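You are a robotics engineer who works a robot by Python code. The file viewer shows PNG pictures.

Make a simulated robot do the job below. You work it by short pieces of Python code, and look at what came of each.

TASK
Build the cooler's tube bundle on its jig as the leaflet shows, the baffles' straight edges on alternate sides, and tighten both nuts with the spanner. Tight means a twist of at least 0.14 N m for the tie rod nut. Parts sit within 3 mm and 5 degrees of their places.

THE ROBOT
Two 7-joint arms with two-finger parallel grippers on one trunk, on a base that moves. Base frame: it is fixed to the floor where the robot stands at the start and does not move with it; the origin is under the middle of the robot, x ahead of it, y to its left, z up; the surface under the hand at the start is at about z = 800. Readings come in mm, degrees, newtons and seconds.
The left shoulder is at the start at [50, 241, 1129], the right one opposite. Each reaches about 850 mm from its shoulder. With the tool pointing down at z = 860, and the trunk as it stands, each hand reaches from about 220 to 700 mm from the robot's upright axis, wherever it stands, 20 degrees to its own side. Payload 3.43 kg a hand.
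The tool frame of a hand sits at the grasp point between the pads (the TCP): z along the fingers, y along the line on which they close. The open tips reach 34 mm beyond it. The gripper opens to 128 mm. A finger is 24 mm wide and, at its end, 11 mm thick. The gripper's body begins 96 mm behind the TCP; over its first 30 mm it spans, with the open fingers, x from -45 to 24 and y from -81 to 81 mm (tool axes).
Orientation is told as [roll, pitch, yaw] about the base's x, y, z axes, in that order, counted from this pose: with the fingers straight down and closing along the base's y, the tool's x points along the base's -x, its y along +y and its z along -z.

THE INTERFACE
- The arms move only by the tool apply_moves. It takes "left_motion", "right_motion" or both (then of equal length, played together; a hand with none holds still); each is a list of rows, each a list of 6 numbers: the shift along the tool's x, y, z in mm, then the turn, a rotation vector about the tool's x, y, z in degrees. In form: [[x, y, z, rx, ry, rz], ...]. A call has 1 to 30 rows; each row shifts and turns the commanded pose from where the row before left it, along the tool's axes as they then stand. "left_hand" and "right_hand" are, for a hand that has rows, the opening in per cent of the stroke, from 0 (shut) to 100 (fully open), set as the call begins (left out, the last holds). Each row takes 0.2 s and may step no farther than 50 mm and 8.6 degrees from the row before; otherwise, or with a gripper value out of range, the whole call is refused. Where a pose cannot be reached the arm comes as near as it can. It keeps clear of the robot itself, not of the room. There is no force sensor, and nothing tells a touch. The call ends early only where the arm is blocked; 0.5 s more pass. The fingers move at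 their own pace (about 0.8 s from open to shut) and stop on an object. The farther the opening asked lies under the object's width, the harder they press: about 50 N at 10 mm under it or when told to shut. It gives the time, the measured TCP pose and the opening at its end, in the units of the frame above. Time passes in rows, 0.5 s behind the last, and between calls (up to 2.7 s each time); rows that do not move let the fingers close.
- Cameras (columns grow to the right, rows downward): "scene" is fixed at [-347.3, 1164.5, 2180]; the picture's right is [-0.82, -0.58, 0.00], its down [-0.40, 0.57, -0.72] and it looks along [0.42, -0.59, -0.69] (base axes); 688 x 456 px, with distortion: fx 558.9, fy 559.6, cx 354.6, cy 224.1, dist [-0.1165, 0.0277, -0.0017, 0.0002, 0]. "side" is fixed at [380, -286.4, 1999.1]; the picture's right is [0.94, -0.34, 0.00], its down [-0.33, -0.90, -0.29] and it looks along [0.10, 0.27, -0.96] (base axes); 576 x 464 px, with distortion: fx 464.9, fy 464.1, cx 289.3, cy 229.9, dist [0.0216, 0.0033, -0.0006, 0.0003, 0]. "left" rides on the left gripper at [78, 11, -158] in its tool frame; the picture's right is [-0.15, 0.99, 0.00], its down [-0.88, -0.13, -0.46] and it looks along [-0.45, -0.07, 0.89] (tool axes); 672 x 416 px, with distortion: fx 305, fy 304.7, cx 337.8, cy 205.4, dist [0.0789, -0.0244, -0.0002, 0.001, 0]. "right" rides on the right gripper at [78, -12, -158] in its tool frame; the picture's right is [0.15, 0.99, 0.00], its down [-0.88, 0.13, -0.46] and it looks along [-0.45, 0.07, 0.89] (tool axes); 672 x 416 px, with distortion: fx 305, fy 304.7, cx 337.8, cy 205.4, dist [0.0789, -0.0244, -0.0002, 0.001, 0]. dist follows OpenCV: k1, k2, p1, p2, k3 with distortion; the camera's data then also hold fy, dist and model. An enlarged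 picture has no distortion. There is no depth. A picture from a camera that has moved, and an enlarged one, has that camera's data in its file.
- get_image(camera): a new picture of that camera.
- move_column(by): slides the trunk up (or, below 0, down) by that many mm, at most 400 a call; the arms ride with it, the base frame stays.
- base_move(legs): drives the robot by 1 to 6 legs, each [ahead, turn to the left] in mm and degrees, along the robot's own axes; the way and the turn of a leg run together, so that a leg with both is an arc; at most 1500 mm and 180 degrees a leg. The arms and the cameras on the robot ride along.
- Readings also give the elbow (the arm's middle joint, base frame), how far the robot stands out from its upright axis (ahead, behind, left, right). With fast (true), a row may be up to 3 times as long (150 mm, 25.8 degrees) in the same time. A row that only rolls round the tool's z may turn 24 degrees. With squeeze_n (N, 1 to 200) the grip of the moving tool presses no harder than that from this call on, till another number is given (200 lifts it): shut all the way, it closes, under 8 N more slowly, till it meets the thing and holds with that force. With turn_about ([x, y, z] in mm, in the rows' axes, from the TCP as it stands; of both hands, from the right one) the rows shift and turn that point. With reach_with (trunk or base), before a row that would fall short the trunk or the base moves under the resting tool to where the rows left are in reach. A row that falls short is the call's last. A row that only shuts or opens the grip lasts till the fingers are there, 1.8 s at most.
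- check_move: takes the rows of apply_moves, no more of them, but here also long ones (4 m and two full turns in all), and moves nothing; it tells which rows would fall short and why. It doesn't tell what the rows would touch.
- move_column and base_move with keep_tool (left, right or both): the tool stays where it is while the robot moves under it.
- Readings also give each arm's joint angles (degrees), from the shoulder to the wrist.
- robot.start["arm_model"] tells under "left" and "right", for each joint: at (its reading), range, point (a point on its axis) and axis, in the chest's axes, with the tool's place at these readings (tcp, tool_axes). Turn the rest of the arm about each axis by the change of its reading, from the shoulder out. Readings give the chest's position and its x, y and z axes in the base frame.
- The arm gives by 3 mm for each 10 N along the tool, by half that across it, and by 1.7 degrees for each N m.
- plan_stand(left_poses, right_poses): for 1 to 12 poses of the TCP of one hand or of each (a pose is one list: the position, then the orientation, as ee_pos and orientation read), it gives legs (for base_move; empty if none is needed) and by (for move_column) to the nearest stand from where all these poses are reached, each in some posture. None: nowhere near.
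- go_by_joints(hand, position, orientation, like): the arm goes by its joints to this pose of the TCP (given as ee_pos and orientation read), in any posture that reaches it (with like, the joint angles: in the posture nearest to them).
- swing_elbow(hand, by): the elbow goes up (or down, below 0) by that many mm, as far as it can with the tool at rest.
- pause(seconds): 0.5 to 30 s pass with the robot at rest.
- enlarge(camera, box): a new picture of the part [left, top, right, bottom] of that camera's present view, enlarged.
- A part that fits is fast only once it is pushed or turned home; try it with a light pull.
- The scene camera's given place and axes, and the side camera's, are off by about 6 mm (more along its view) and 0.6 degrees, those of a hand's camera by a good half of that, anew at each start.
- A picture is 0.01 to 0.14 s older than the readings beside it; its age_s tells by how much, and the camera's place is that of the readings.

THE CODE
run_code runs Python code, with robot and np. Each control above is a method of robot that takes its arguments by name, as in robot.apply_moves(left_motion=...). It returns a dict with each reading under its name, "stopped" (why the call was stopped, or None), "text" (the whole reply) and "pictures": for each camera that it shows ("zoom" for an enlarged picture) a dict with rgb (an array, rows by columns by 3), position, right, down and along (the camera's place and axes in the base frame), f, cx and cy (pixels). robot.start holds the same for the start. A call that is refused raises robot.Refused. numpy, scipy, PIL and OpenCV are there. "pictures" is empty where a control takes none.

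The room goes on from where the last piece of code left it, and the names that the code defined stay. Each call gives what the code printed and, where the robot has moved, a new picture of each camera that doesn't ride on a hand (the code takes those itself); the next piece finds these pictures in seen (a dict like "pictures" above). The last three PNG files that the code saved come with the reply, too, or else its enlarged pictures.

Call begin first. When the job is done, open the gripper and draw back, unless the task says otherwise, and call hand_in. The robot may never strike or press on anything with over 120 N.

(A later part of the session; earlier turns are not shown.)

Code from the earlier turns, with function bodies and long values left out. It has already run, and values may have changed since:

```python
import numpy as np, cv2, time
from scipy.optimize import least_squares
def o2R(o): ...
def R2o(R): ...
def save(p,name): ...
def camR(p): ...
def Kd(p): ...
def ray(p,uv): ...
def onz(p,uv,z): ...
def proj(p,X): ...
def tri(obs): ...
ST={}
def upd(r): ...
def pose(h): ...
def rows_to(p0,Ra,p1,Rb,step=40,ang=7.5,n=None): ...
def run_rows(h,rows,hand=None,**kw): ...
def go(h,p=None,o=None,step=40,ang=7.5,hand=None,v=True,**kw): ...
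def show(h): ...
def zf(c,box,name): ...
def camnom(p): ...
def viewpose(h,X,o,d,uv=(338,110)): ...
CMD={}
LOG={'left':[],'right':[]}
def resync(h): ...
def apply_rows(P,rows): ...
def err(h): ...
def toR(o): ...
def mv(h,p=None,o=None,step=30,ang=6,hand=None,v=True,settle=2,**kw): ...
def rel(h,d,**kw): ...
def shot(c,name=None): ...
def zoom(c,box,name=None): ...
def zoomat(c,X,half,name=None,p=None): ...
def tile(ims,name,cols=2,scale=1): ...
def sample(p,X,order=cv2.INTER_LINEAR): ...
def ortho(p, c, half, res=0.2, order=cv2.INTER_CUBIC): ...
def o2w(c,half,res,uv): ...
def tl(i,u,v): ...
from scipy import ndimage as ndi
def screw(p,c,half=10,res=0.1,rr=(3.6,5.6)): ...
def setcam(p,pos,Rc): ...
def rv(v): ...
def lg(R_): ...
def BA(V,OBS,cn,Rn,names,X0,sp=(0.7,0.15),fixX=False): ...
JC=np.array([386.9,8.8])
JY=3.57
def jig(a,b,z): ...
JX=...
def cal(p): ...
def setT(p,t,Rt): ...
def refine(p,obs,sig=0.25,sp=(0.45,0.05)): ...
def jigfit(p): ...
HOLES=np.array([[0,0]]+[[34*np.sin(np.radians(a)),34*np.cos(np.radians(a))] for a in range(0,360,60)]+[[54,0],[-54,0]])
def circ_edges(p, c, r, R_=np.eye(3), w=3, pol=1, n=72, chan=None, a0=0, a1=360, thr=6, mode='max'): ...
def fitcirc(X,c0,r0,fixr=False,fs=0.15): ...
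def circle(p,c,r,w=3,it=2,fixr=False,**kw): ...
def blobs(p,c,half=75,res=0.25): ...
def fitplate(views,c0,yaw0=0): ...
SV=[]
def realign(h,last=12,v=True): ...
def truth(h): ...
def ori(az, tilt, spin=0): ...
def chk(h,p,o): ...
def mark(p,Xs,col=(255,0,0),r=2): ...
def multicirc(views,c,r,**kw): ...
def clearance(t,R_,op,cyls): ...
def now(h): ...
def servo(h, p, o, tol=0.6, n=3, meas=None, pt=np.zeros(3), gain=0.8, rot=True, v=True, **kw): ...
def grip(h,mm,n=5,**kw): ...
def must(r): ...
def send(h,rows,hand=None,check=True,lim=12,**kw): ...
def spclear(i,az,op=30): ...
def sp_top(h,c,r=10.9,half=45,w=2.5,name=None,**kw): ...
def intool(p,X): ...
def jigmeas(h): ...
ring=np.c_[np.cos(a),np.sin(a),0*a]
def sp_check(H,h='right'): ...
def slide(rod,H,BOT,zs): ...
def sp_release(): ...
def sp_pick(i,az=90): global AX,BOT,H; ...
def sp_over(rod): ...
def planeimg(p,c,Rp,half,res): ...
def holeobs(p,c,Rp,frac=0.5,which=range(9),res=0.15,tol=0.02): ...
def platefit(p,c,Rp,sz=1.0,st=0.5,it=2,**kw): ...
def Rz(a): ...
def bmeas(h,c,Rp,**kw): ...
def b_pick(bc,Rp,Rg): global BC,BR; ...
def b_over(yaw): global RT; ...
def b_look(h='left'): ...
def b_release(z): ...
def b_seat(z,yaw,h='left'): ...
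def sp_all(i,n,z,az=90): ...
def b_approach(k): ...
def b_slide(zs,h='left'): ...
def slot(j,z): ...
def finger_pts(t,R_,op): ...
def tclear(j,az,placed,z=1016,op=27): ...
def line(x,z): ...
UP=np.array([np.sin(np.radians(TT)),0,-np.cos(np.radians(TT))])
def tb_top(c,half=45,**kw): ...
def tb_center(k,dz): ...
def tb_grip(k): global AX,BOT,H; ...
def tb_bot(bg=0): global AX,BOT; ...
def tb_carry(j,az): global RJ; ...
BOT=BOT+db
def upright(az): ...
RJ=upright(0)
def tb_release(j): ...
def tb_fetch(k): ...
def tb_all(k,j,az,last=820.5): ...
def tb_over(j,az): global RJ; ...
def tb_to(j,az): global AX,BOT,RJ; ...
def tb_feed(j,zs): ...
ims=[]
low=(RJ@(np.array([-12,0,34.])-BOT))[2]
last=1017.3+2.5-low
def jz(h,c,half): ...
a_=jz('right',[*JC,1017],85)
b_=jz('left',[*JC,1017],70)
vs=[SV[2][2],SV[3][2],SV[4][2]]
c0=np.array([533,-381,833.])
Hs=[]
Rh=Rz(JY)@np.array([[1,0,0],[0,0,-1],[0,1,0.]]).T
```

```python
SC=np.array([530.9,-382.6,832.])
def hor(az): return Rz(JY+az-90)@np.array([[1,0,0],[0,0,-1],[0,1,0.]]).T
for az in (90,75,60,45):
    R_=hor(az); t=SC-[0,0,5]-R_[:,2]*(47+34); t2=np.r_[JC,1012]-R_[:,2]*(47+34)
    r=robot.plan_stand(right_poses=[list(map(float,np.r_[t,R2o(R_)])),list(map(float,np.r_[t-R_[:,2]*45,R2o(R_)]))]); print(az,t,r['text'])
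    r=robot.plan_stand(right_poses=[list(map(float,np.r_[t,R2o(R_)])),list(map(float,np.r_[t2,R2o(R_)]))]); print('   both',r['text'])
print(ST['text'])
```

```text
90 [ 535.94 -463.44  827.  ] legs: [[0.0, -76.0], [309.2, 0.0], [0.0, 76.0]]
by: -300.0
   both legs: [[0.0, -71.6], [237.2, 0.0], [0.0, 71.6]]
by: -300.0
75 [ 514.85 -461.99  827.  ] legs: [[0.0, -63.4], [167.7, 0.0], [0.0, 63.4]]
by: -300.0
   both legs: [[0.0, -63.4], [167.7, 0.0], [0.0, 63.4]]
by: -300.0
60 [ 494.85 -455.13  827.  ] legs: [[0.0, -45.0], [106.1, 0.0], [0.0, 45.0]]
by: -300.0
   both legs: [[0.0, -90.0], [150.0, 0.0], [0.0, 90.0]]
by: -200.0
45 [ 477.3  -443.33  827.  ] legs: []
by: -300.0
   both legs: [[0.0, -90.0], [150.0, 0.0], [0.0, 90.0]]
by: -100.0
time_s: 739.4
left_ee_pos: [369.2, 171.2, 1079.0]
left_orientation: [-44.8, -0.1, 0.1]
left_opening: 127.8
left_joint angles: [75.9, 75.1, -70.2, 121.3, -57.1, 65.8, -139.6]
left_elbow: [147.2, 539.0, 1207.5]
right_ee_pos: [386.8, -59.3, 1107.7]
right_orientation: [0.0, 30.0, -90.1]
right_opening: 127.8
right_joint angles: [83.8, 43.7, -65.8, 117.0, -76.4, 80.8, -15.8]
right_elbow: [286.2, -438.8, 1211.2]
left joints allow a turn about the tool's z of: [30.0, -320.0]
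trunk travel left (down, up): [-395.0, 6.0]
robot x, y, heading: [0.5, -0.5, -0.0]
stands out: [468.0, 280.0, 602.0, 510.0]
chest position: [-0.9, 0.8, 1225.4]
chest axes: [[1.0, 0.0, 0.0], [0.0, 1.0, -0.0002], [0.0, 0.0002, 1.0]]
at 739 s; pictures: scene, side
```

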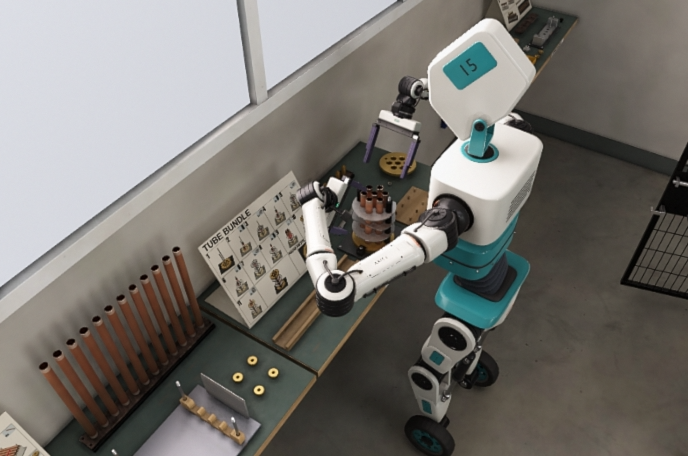

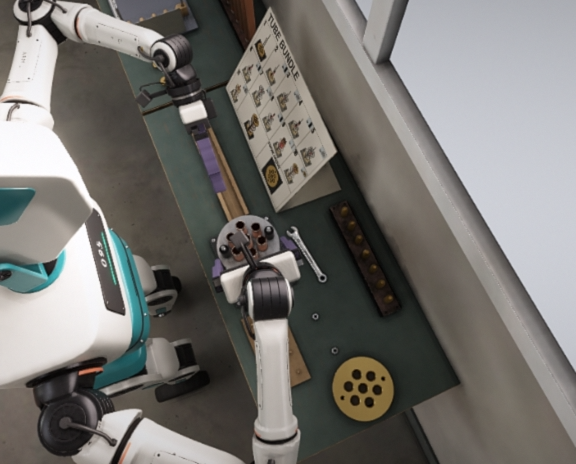

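```python
mv('left',[370,260,1250],[-60,0,0])
R6=hor(60)
mv('right',[420,-330,1130],ori(70,45,180))
t=SC-R6[:,2]*(47+34+45); t[2]=1130
print(chk('right',t,R6))
mv('right',t,R6)
print(ST['text'])
p=shot('right','a.png')
```

```text
left cmd [ 370.  260. 1250.] [-60.   0.  -0.] err [ 0.  -0.3  2.1] [ 0.1 -0.1  0.1] open 127.8 q [  83   81  -55  102  -31   87 -146]
right cmd [ 420. -330. 1130.] [   0.   45. -110.] err [-0.1 -1.8 -0.1] [ 0.14  0.1  -0.16] open 127.8 q [ 67  88 -54 105 -51  76 -54]
every row is in reach
right cmd [ 474.82 -495.43 1130.  ] [-90.     0.   153.57] err [-1.82  0.33 -2.1 ] [ 0.18  0.13 -0.07] open 127.8 q [ 52  77 -60  49  -2  94 -10]
time_s: 747.8
left_ee_pos: [370.2, 259.5, 1251.7]
left_orientation: [-59.9, -0.1, 0.1]
left_opening: 127.8
left_joint angles: [83.0, 81.1, -55.2, 102.1, -31.4, 86.6, -145.6]
left_elbow: [114.4, 546.8, 1230.8]
right_ee_pos: [473.0, -495.1, 1127.9]
right_orientation: [-90.1, -0.2, 153.5]
right_opening: 127.8
right_joint angles: [52.3, 77.2, -60.0, 48.7, -1.8, 94.0, -10.2]
right_elbow: [123.5, -540.8, 1182.8]
right joints allow a turn about the tool's z of: [180.0, -160.0]
trunk travel left (down, up): [-395.0, 6.0]
robot x, y, heading: [0.5, -0.5, -0.0]
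stands out: [499.0, 280.0, 605.0, 755.0]
chest position: [-0.8, 0.7, 1225.5]
chest axes: [[1.0, 0.0, -0.0001], [0.0, 1.0, -0.0001], [0.0001, 0.0001, 1.0]]
at 748 s; pictures: scene, side, a.png
```

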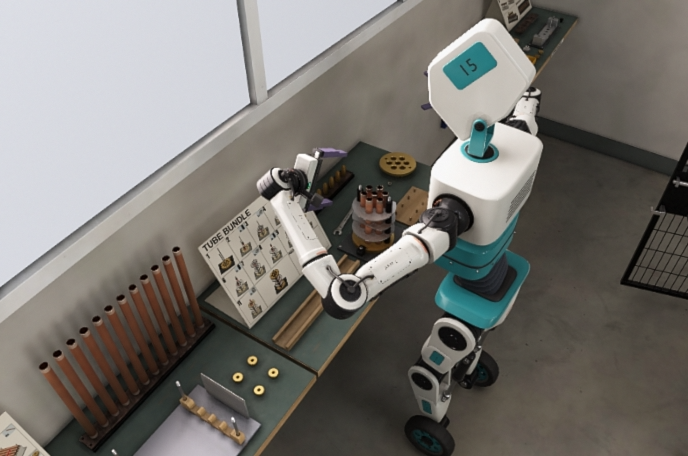

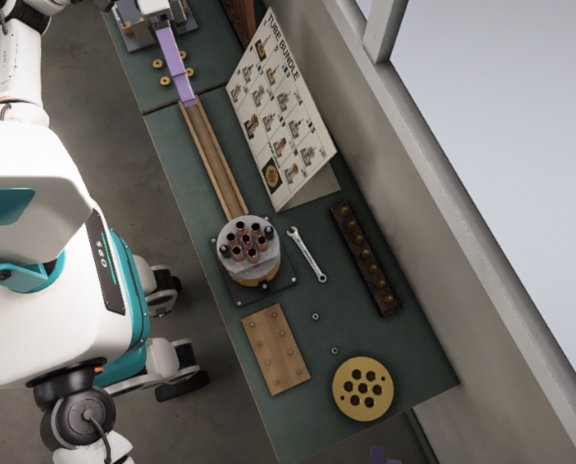

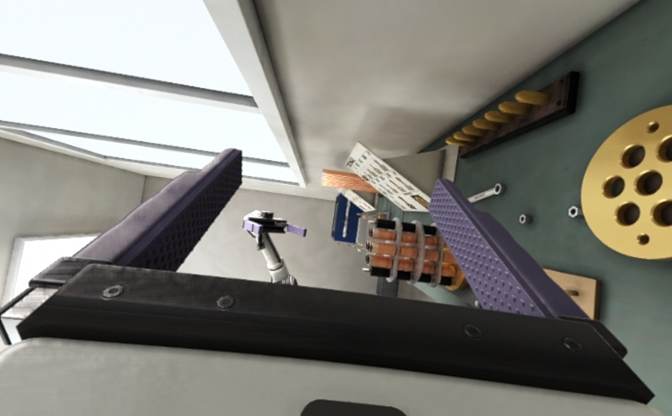

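```python
def col(by):
    z0=ST['chest position'][2]
    r=upd(robot.move_column(by=by)); upd(robot.pause(seconds=0.5))
    print('chest',ST['chest position'],ST['stands out'],ST['trunk travel left (down, up)'])
    for h in ('left','right'):
        CMD[h]=(CMD[h][0]+[0,0,by],CMD[h][1]); LOG[h]=[]; print(h,pose(h)[0],err(h))
    if r['stopped']: raise RuntimeError(r['text'])
grip('right',22,n=5)
col(-130)
s1=zoom('scene',[330,230,560,456]); s2=zoom('side',[100,230,300,430])
tile([s1,s2],'a.png')
```

```text
right opening 22.2
chest [-0.3, 0.7, 1097.4] [499.0, 280.0, 605.0, 755.0] [-268.0, 133.0]
left [ 369.8  259.6 1121.7] (array([-0.2, -0.4,  1.7]), array([ 0.1, -0.1,  0.1]))
right [ 472.3 -495.   999. ] (array([-2.52,  0.43, -1.  ]), array([ 0.09, -0.04, -0.07]))
at 753 s; pictures: scene, side, a.png
```

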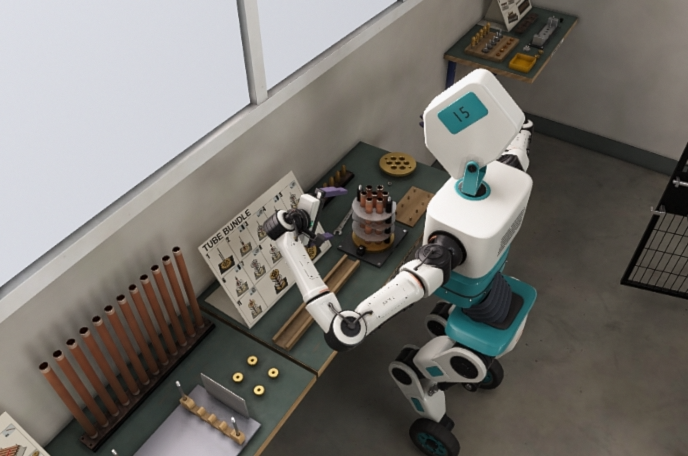

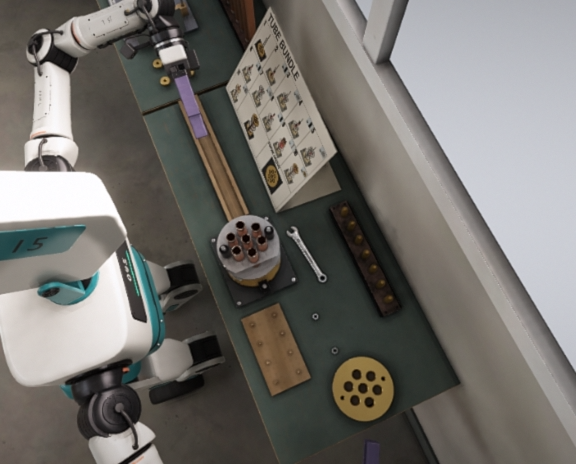

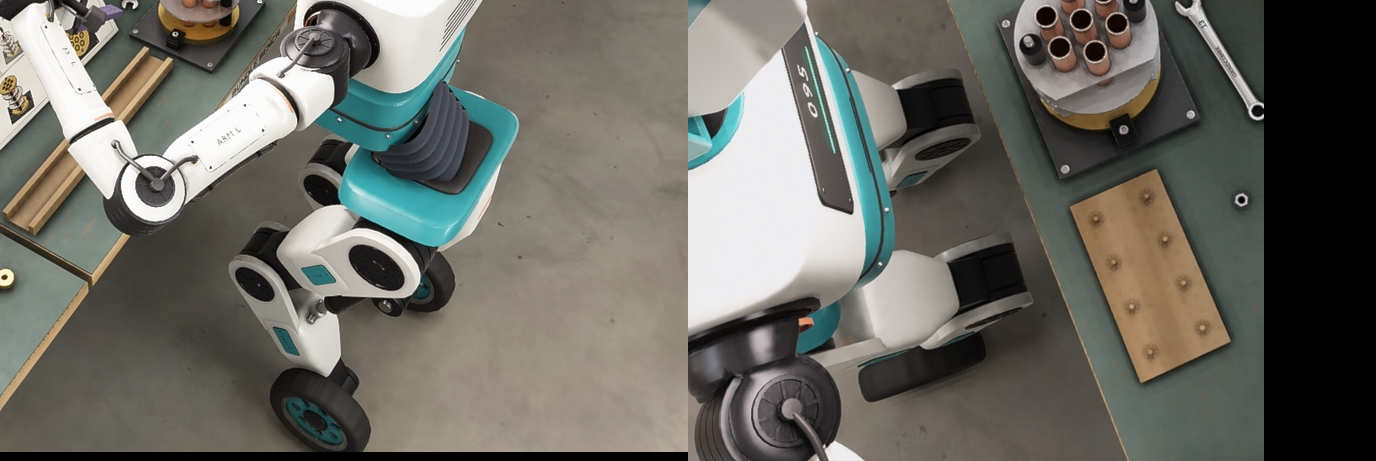

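```python
col(-115)
p1=cal(zoomat('right',SC,110))
rel('right',[0,0,-65],step=12)
p2=cal(zoomat('right',SC,110)); p3=cal(zoomat('right',SC+[0,-40,-10],60))
rot=lambda p:np.ascontiguousarray(np.rot90(p['rgb'],-1))
tile([rot(p1),rot(p2),rot(p3)],'a.png',3)
print(ST['right_elbow'])
```

```text
chest [0.5, 0.6, 980.6] [499.0, 280.0, 605.0, 755.0] [-153.0, 248.0]
left [ 370.6  259.3 1005.5] (array([ 0.6, -0.7,  0.5]), array([ 0.1, -0.1,  0.1]))
right [ 473.3 -495.5  884.2] (array([-1.52, -0.07, -0.8 ]), array([ 0.09, -0.04, -0.07]))
right cmd [ 474.82 -495.43  820.  ] [-90.     0.   153.57] err [-2.32  0.03  2.6 ] [ 0.4  -0.31 -0.07] open 21.5 q [ 47  71 -61  40  -1  98 -17]
[143.1, -530.8, 911.0]
at 757 s; pictures: scene, side, a.png
```

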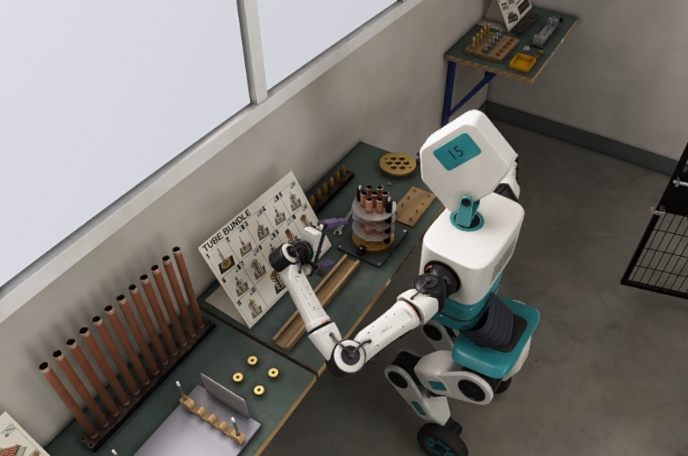

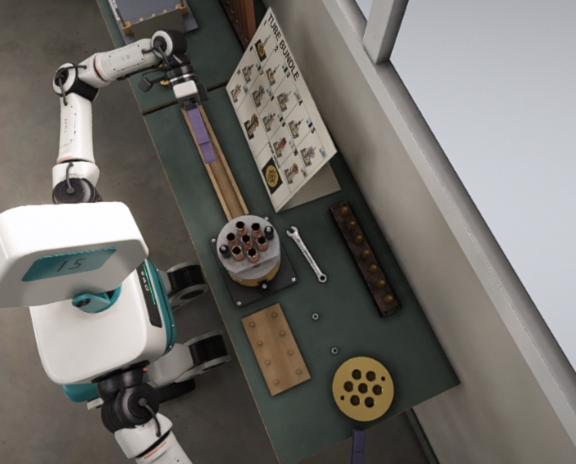

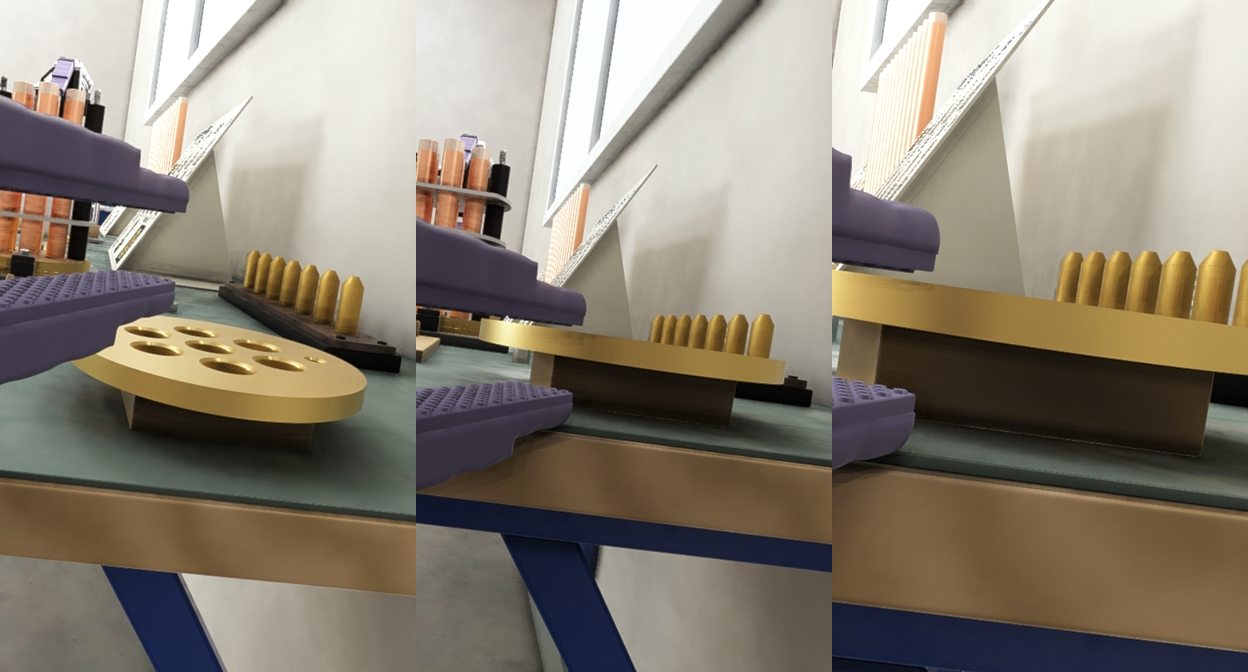

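```python
rel('right',[0,0,10],step=5)
un=lambda x,y:(y,415-x)
def rel_s(X): return Rz(-JY)@(X-np.r_[SC[:2],0])
print('stand corners',rel_s(onz(p1,un(132,428),800)),rel_s(onz(p1,un(309,449),800)))
print(rel_s(tri([(p1,un(309,449)),(p3,un(1201-832,456))])[0]))
print('edge',rel_s(onz(p1,un(0,477),800)),rel_s(onz(p1,un(415,514),800)))
p4=cal(zoomat('right',SC+[0,-40,-10],60))
a2=np.radians(np.arange(180,360,6)); rg=np.c_[np.cos(a2),np.sin(a2),0*a2]
m=mark(mark(p4,SC+72*rg,r=1),SC-[0,0,10]+72*rg,(0,255,0),r=1)
m1=mark(mark(p1,SC+72*rg,r=1),SC-[0,0,10]+72*rg,(0,255,0),r=1)
tile([rot(m1),rot(m)],'a.png',2)
```

```text
right cmd [ 474.82 -495.43  830.  ] [-90.     0.   153.57] err [-2.62 -0.07 -0.2 ] [ 0.13  0.04 -0.17] open 22.7 q [ 48  72 -61  42  -1  97 -16]
stand corners [-36.71 -34.94 800.  ] [ 42.73 -36.06 800.  ]
[ 41.68 -37.93 800.74]
edge [-87.35 -92.36 800.  ] [ 61.05 -86.79 800.  ]
at 758 s; pictures: scene, side, a.png
```

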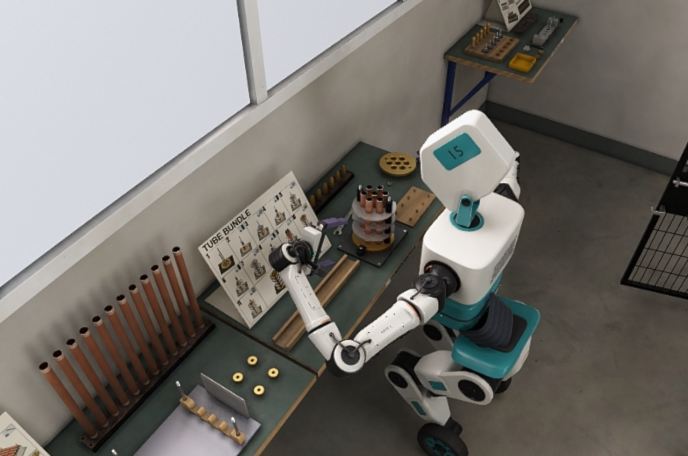

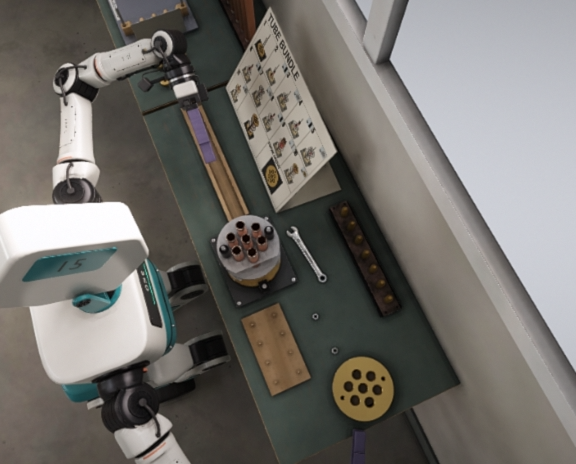

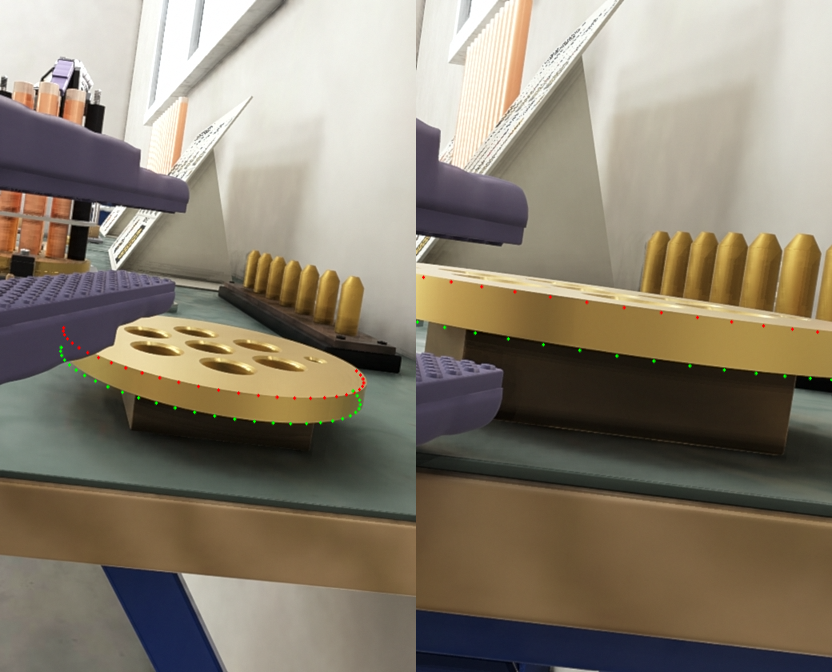

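```python
d6=R6[:,2]
def tipat(dist,c=SC,z=827.3): return np.r_[(c-d6*(dist+34))[:2],z]
grip('right',17.3,n=4)
servo('right',tipat(84),R6,tol=0.6,gain=0.7)
pa=cal(zoomat('right',SC-d6*70-[0,0,5],45))
rel('right',d6*22,step=5)
servo('right',tipat(60),R6,tol=0.7,gain=0.7)
pb=cal(zoomat('right',SC-d6*60-[0,0,5],45))
tile([rot(pa),rot(pb),zoom('side',[325,350,405,464])],'a.png',3)
```

```text
right opening 17.2
right servo 3 err [ 0.43 -0.37  0.32] [ 0.14  0.07 -0.08] q [ 48  72 -61  44  -1  95 -16]
right cmd [ 489.33 -468.58  828.65] [-89.92   0.12 153.65] err [-2.43  0.58 -0.75] [ 0.26  0.12 -0.25] open 17.2 q [ 47  73 -60  49  -1  90 -17]
right servo 3 err [-0.43 -0.11 -0.75] [ 0.16 -0.02 -0.06] q [ 46  73 -60  50  -1  90 -17]
at 765 s; pictures: scene, side, a.png
```

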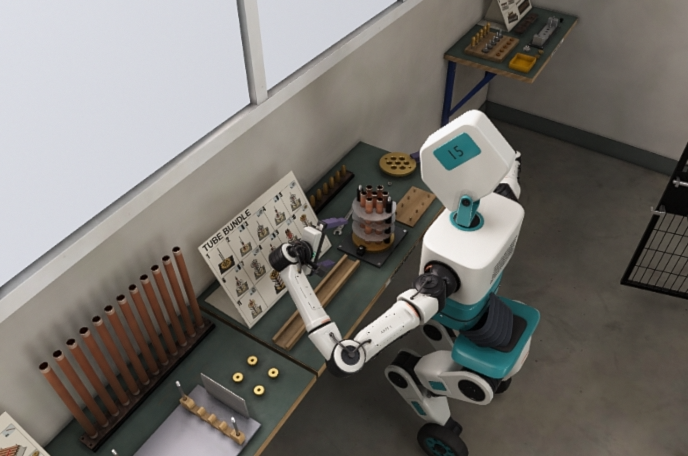

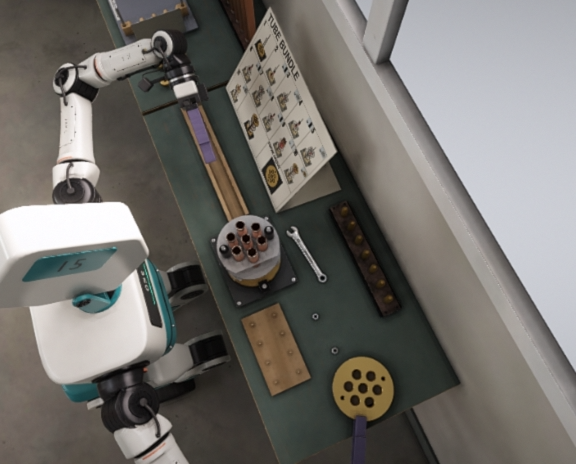

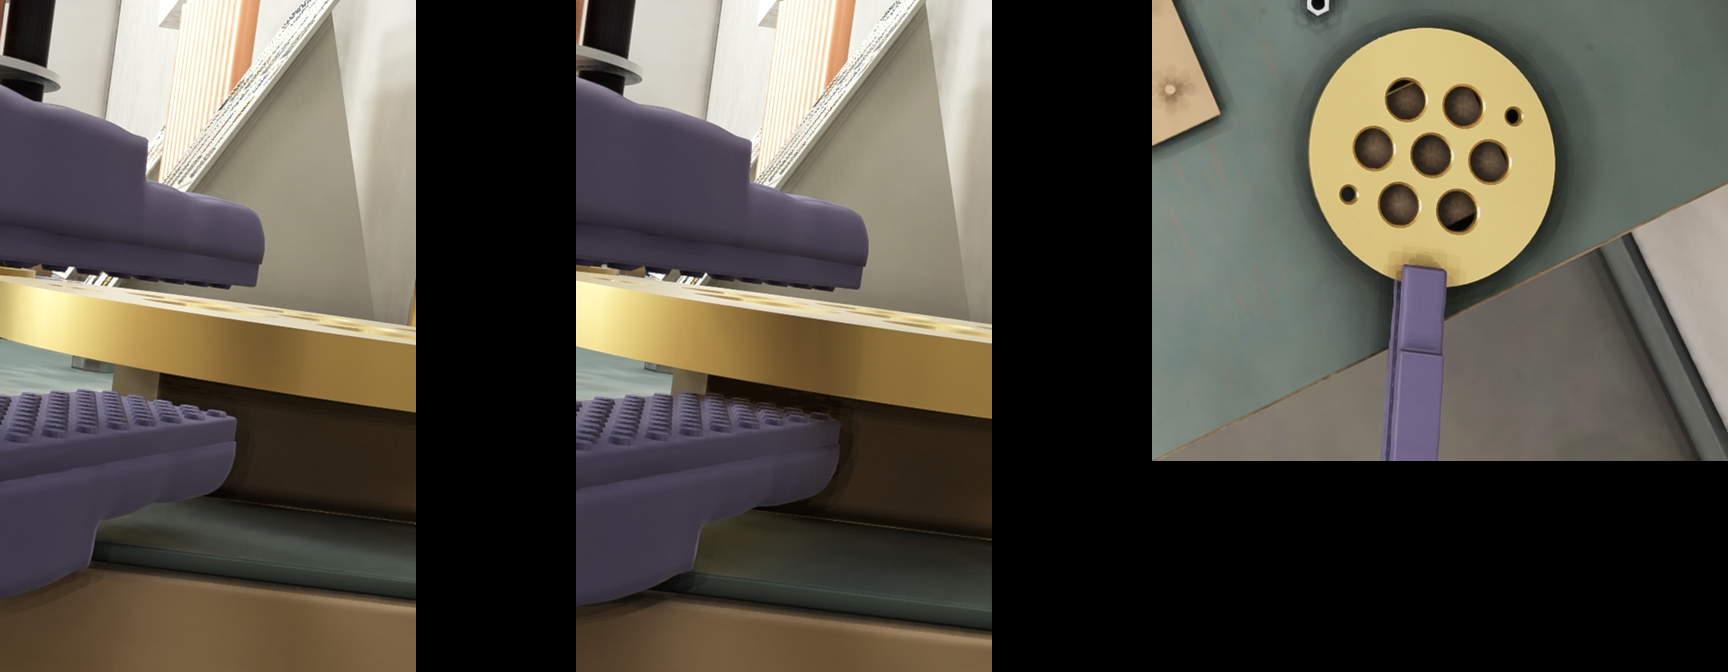

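```python
def side_sheet(c):
    p=zoom('side',[322,350,404,440]); f=circle(p,c,72,pol=-1,w=8,thr=5,it=3,fixr=True,chan=[1,0.3,-1]); return p,f[0],f[2]
p0,c0,q0=side_sheet(SC); print(c0,q0)
rel('right',d6*5+[0,0,0.5],step=3)
grip('right',0,n=6,squeeze_n=30); print(err('right'))
rel('right',-d6*15,step=3)
p1,c1,q1=side_sheet(c0-d6*15); print(c1-c0,q1)
grip('right',17.3,n=4)
p2,c2,q2=side_sheet(c1); print(c2-c0,q2)
tile([p0,p2],'a.png')
```

```text
[ 529.32 -386.49  832.  ] 0.9444444444444444
right cmd [ 492.39 -461.6   829.14] [-89.9    0.04 153.69] err [-2.49 -0.6  -0.84] [ 0.2  -0.05 -0.19] open 17.2 q [ 46  73 -60  51  -1  89 -17]
right opening 10.3
(array([-2.09, -0.1 , -0.04]), array([-0.07,  0.31, -0.09]))
right cmd [ 485.71 -475.03  829.14] [-89.9    0.04 153.69] err [-2.01  0.13 -1.24] [-0.34  0.22 -0.09] open 10.3 q [ 47  73 -60  48  -2  92 -16]
[ -6.09 -13.13   0.  ] 0.9444444444444444
right opening 16.7
[ -6.78 -13.76   0.  ] 0.9444444444444444
at 772 s; pictures: scene, side, a.png
```

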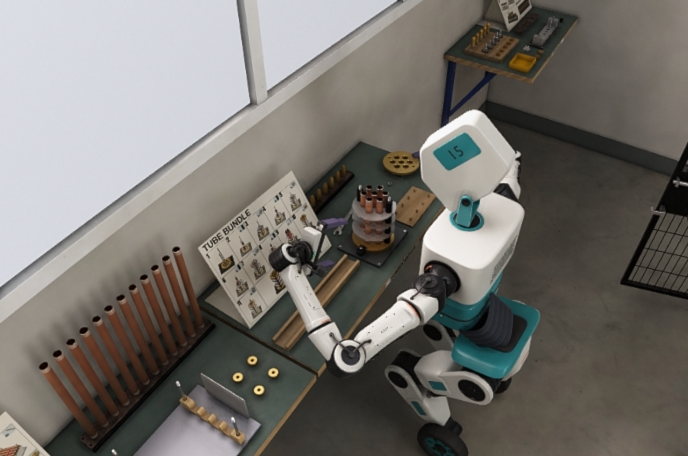

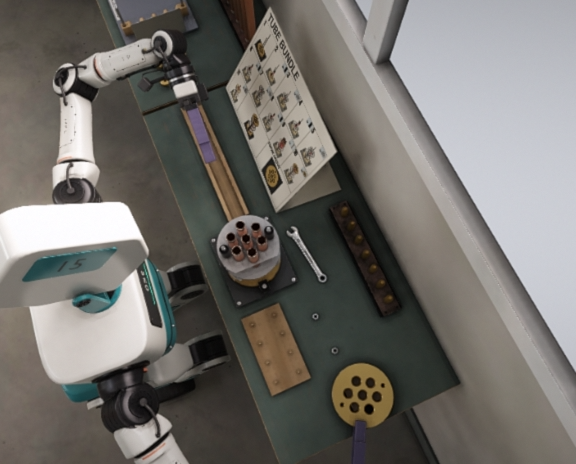

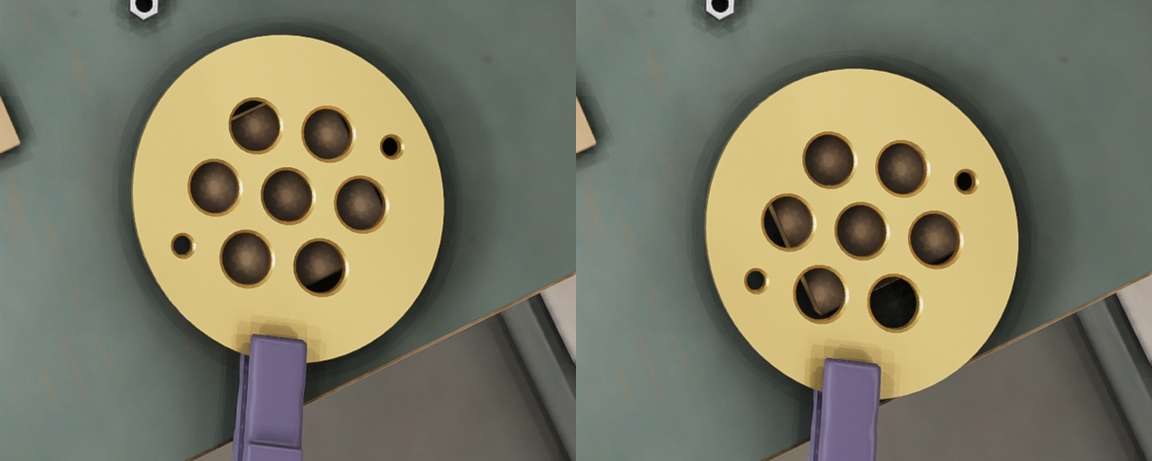

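```python
SC2=SC+(c2-c0)
rel('right',d6*10,step=3)
servo('right',tipat(43.7,SC2,827.0),R6,tol=0.7,gain=0.7)
pa=cal(zoomat('right',SC2-[0,0,5],110))
grip('right',0,n=6,squeeze_n=200); print(err('right'))
pb=cal(zoomat('right',SC2-[0,0,5],110)); tg,Rg=pb['T']
SCt=Rg.T@(SC2-tg); SRt=Rg.T@Rz(JY); print('sheet top centre in tool',SCt)
rel('right',[0,0,12],step=2,settle=4)
t,Rt=now('right'); pc=cal(zoomat('right',t+Rt@SCt,110)); t,Rt=pc['T']; print(ST['right_opening'],t-tg,lg(Rt@Rg.T))
a2=np.radians(np.arange(150,390,6)); rg=np.c_[np.cos(a2),np.sin(a2),0*a2]
def ov(p):
    t,Rt=p['T']; return mark(mark(p,t+(SCt+72*rg@SRt.T)@Rt.T,r=1),t+(SCt+(72*rg-[0,0,10])@SRt.T)@Rt.T,(0,255,0),r=1)
tile([rot(ov(pb)),rot(ov(pc)),side_sheet(c2)[0]],'a.png',3)
```

```text
right cmd [ 490.17 -466.08  829.14] [-89.9    0.04 153.69] err [-1.37 -0.82 -1.14] [-0.07  0.08 -0.29] open 16.7 q [ 46  73 -60  50  -1  90 -17]
right servo 3 err [-0.04  0.07 -0.28] [-0.18  0.12 -0.04] q [ 46  73 -60  50  -2  90 -17]
right opening 9.9
(array([-2.15, -0.14, -1.  ]), array([-0.02,  0.09, -0.28]))
sheet top centre in tool [-0.6  -4.56 78.1 ]
right cmd [ 490.95 -465.96  840.3 ] [-90.05   0.07 153.78] err [-2.25 -1.34 -6.  ] [-1.32  1.07 -0.18] open 9.9 q [ 48  74 -60  52  -3  88 -15]
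9.9 [ 0.02 -0.56  7.59] [-1.33  0.98  0.11]
at 779 s; pictures: scene, side, a.png
```

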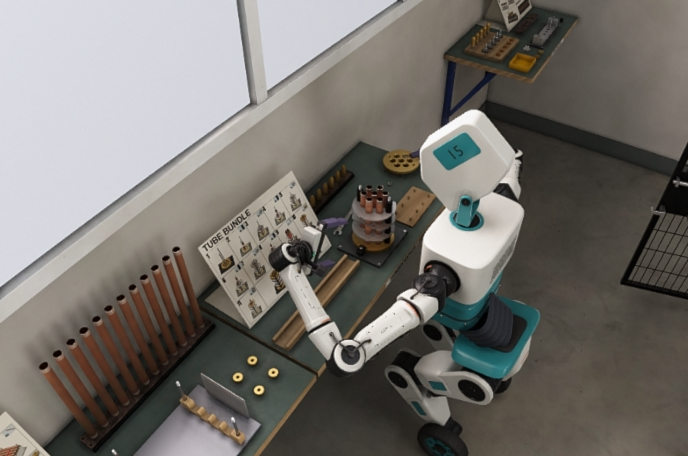

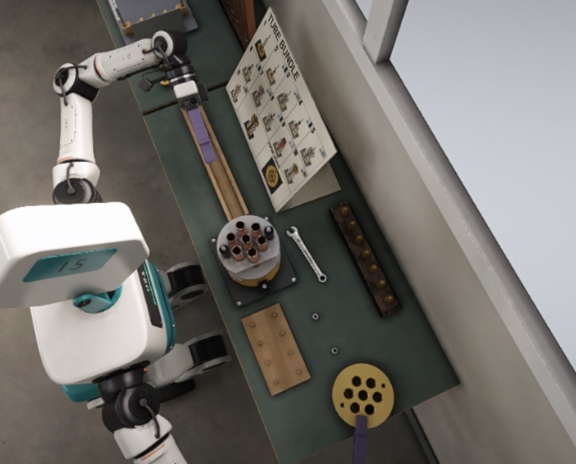

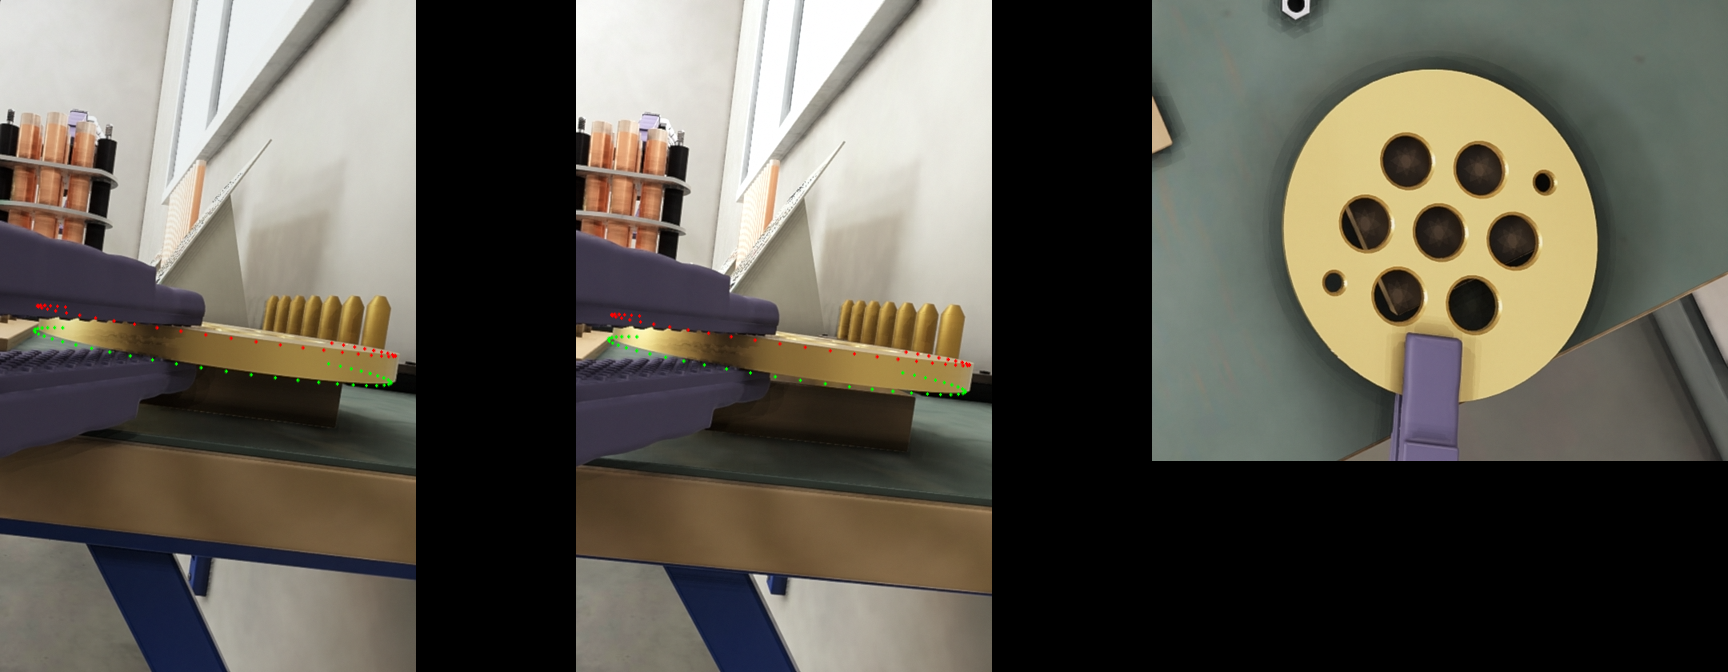

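```python
rel('right',[0,0,15],step=3)
t,Rt=now('right'); er=lg(R6@Rt.T); print(er)
mv('right',None,rv(er)@CMD['right'][1],ang=0.5)
t,Rt=now('right'); pd_=cal(zoomat('right',t+Rt@SCt,110))
upd(robot.pause(seconds=4))
pe=cal(zoomat('right',t+Rt@SCt,110)); print(ST['right_opening'])
col(120); col(125)
t,Rt=now('right'); pf=cal(zoomat('right',t+Rt@SCt,110)); print(ST['right_opening'],t,lg(Rt@R6.T))
tile([rot(ov(x)) for x in (pd_,pe,pf)],'a.png',3)
print(chk('right',np.r_[JC,1060]-R6@SCt,CMD['right'][1]))
```

```text
right cmd [ 490.95 -465.96  855.3 ] [-90.05   0.07 153.78] err [-0.75  0.36 -1.7 ] [-0.15  0.49 -0.08] open 9.9 q [ 48  75 -59  53  -2  88 -13]
[ 0.08 -0.42 -0.2 ]
right cmd [ 490.95 -465.96  855.3 ] [-90.31   0.41 153.58] err [-2.45  0.36 -1.2 ] [0.04 0.33 0.02] open 9.9 q [ 48  75 -58  53  -2  89 -14]
9.9
chest [0.2, -0.6, 1097.5] [515.0, 280.0, 604.0, 727.0] [-269.0, 132.0]
left [ 369.2  258.8 1125.8] (array([-0.8, -1.2,  0.8]), array([0.1, 0. , 0.1]))
right [ 489.8 -465.7  972.8] (array([-1.15,  0.26, -2.5 ]), array([-0.05,  0.37,  0.21]))
chest [1.5, -1.2, 1219.5] [515.0, 280.0, 603.0, 727.0] [-394.0, 7.0]
left [ 370.6  258.5 1251.5] (array([ 0.6, -1.5,  1.5]), array([0.1, 0.1, 0.1]))
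right [ 489.6 -466.7 1098.2] (array([-1.35, -0.74, -2.1 ]), array([-0.01,  0.24,  0.21]))
9.9 [ 490.52 -466.79 1097.63] [ 0.05 -0.18  0.25]
every row is in reach
at 793 s; pictures: scene, side, a.png
```

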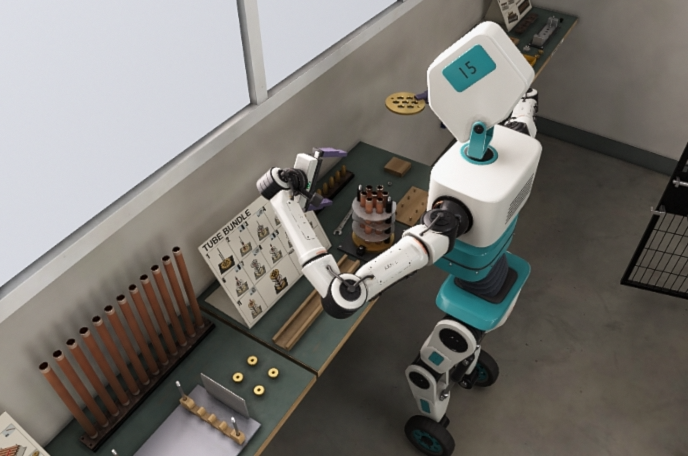

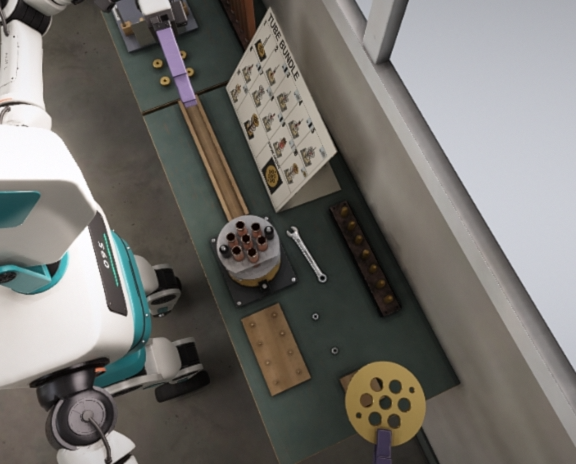

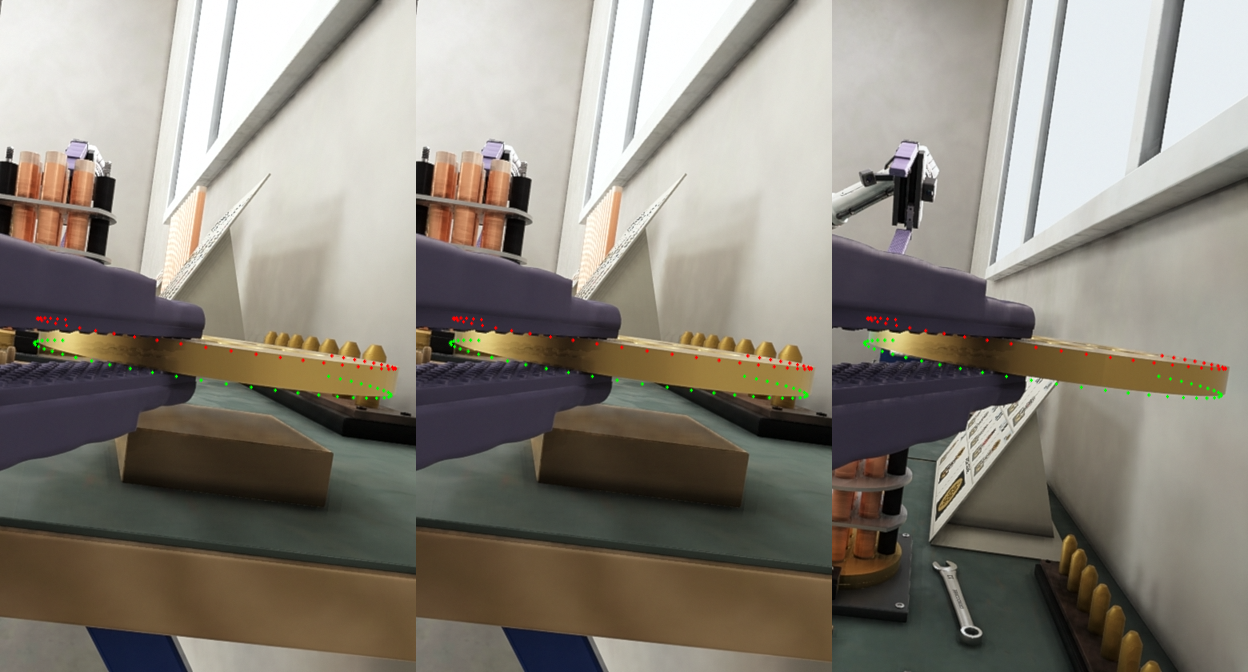

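```python
RS=Rz(JY)@SRt.T
mv('right',np.r_[JC,1085]-RS@SCt,RS,step=15)
servo('right',np.r_[JC,1056],RS,pt=SCt,tol=1,n=2,step=8)
mv('left',[400,150,1220],[-20,0,0])
mv('left',[395,5,1140],[0,0,0])
tR,RR=now('right')
q=jigfit(zoomat('left',[*JC,950],130)); print(q.get('fit'))
sc=tR+RR@SCt; sR=RR@SRt
z=setT(zoomat('left',sc,95),*q['T'])
pts=[sc+sR@(np.r_[HOLES[j],0]+(12.4 if j<7 else 5.65)*r_) for j in range(9) for r_ in ring]+[sc+sR@(72*r_) for r_ in ring]
tile([q,mark(z,pts,r=1)],'a.png')
```

```text
right cmd [ 352.63  -61.38 1080.4 ] [-90.03  -0.02 153.53] err [-0.43  0.78 -1.9 ] [ 0.06 -0.27  0.27] open 9.9 q [ 27  73 -60 140  63   8 -98]
right servo 2 err [-0.46  1.3  -0.85] [-0.12  0.19 -0.21] q [ 25  72 -63 138  59  10 -98]
left cmd [ 400.  150. 1220.] [-20.   0.   0.] err [ 0.8  0.1 -0.6] [-0.1 -0.1 -0.3] open 127.8 q [ 107   47  -70  102  -60  100 -114]
left cmd [ 395.    5. 1140.] [0. 0. 0.] err [-2.   1.8 -0.4] [-0.2  0.1 -0.2] open 127.8 q [108  14 -82  94 -71 100 -97]
(3, array([-0.02, -0.36,  0.04, -0.03,  0.  , -0.  ]), np.float64(0.10568461091395068))
at 806 s; pictures: scene, side, a.png
```

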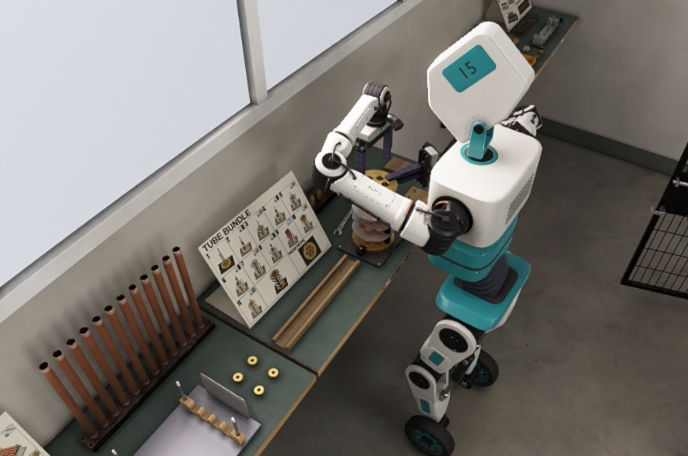

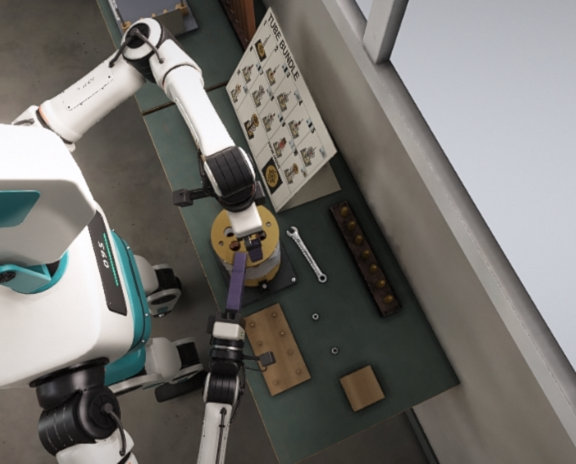

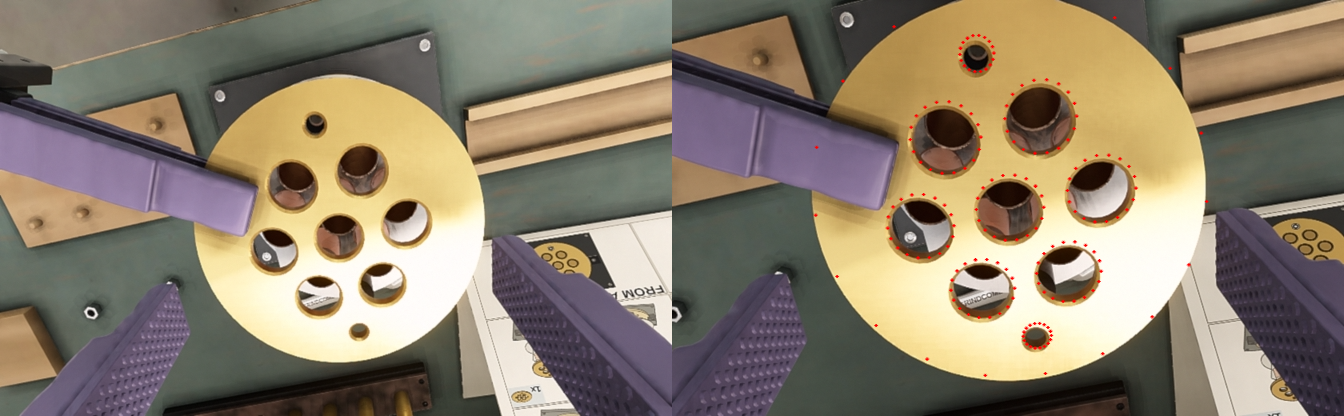

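```python
lib11=r'''
def first_edge(p,c,Rp,r,w,inward=True,n=48,thr=14):
    a=np.radians(np.linspace(0,360,n,endpoint=False)); s=np.arange(-w,w,0.05); s=r-s if inward else r+s
    d=np.c_[np.cos(a),np.sin(a),0*a]@Rp.T
    X=c+d[:,None,:]*s[None,:,None]; im=sample(p,X).astype(float)
    g=np.linalg.norm(ndi.gaussian_filter1d(im,3,axis=1,order=1),axis=2)/0.05
    out=[]
    for i in range(n):
        if (im[i].sum(1)==0).any(): continue
        f=im[i,:8].mean(0)
        if not (f[0]>110 and f[0]>=f[2]): continue
        pk=[k for k in range(3,len(s)-3) if g[i,k]>thr and g[i,k]>=g[i,k-1] and g[i,k]>g[i,k+1] and g[i,k]>0.2*g[i].max()]
        if pk: out.append(X[i,pk[0]])
    return np.array(out).reshape(-1,3)
def sheetfit(p,c0,R0_,sz=0.7,st=0.3,ws=(2.6,1.2)):
    c,Rp=np.array(c0,float),R0_.copy(); c0=c.copy()
    feats=[(np.r_[HOLES[j],0],12.4 if j<7 else 5.65,True,36 if j<7 else 24) for j in range(9)]+[(np.zeros(3),71.95,False,120)]
    for w in ws:
        D=[];Cc=[];Rr=[]
        for h,r,inw,n in feats:
            X=first_edge(p,c+Rp@h,Rp,r,w,inw,n)
            for x in X: v=x-p['position']; D.append(v/np.linalg.norm(v)); Cc.append(h); Rr.append(r)
        D,Cc,Rr=np.array(D),np.array(Cc),np.array(Rr); o=np.array(p['position'])
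        def res(x):
            Rq=rv(x[3:6])@R0_; cq=c0+x[:3]; nrm=Rq[:,2]
            P=(o+D*(((cq-o)@nrm)/(D@nrm))[:,None]-cq)@Rq
            dr=np.where(Rr>70,0,np.where(Rr>10,x[6],x[7]))
            return np.r_[(np.linalg.norm(P-Cc,axis=1)-Rr-dr)/0.12,x[2]/sz*3,x[3:5]/st*3,x[6:]/0.1]
        s=least_squares(res,np.r_[c-c0,lg(Rp@R0_.T),0,0],loss='cauchy',f_scale=2 if w<2 else 5)
        c,Rp=c0+s.x[:3],rv(s.x[3:6])@R0_
    return c,Rp,(len(D),round(float((np.abs(s.fun[:-5])<2).mean()),2),s.x[6:])
def sheetmark(p,c,Rp): return mark(p,[c+Rp@(np.r_[HOLES[j],0]+(12.4 if j<7 else 5.65)*r_) for j in range(9) for r_ in ring]+[c+Rp@(72*r_) for r_ in ring],r=1)
'''
open('lib11.py','w').write(lib11); exec(lib11)
LT=q['T']
def smeas():
    global LT
    q=jigfit(zoomat('left',[*JC,950],130)); 
    tR,RR=now('right'); sc=tR+RR@SCt; sR=RR@SRt
    z=setT(zoomat('left',sc,105),*q['T'])
    c,Rp,qq=sheetfit(z,sc,sR); print('sheet',c-np.r_[JC,0],lg(Rp@Rz(JY).T),'vs hand',c-sc,lg(Rp@sR.T),qq,q['fit'][0])
    return z,c,Rp,tR,RR
z,c,Rp,tR,RR=smeas()
save(sheetmark(z,c,Rp),'a.png')
```

```text
sheet [   1.21    0.12 1055.53] [-0.32  0.21 -0.26] vs hand [ 1.49 -0.82  0.62] [-0.13 -0.   -0.04] (412, 0.96, array([0.35, 0.03])) 3
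at 806 s; pictures: a.png
```

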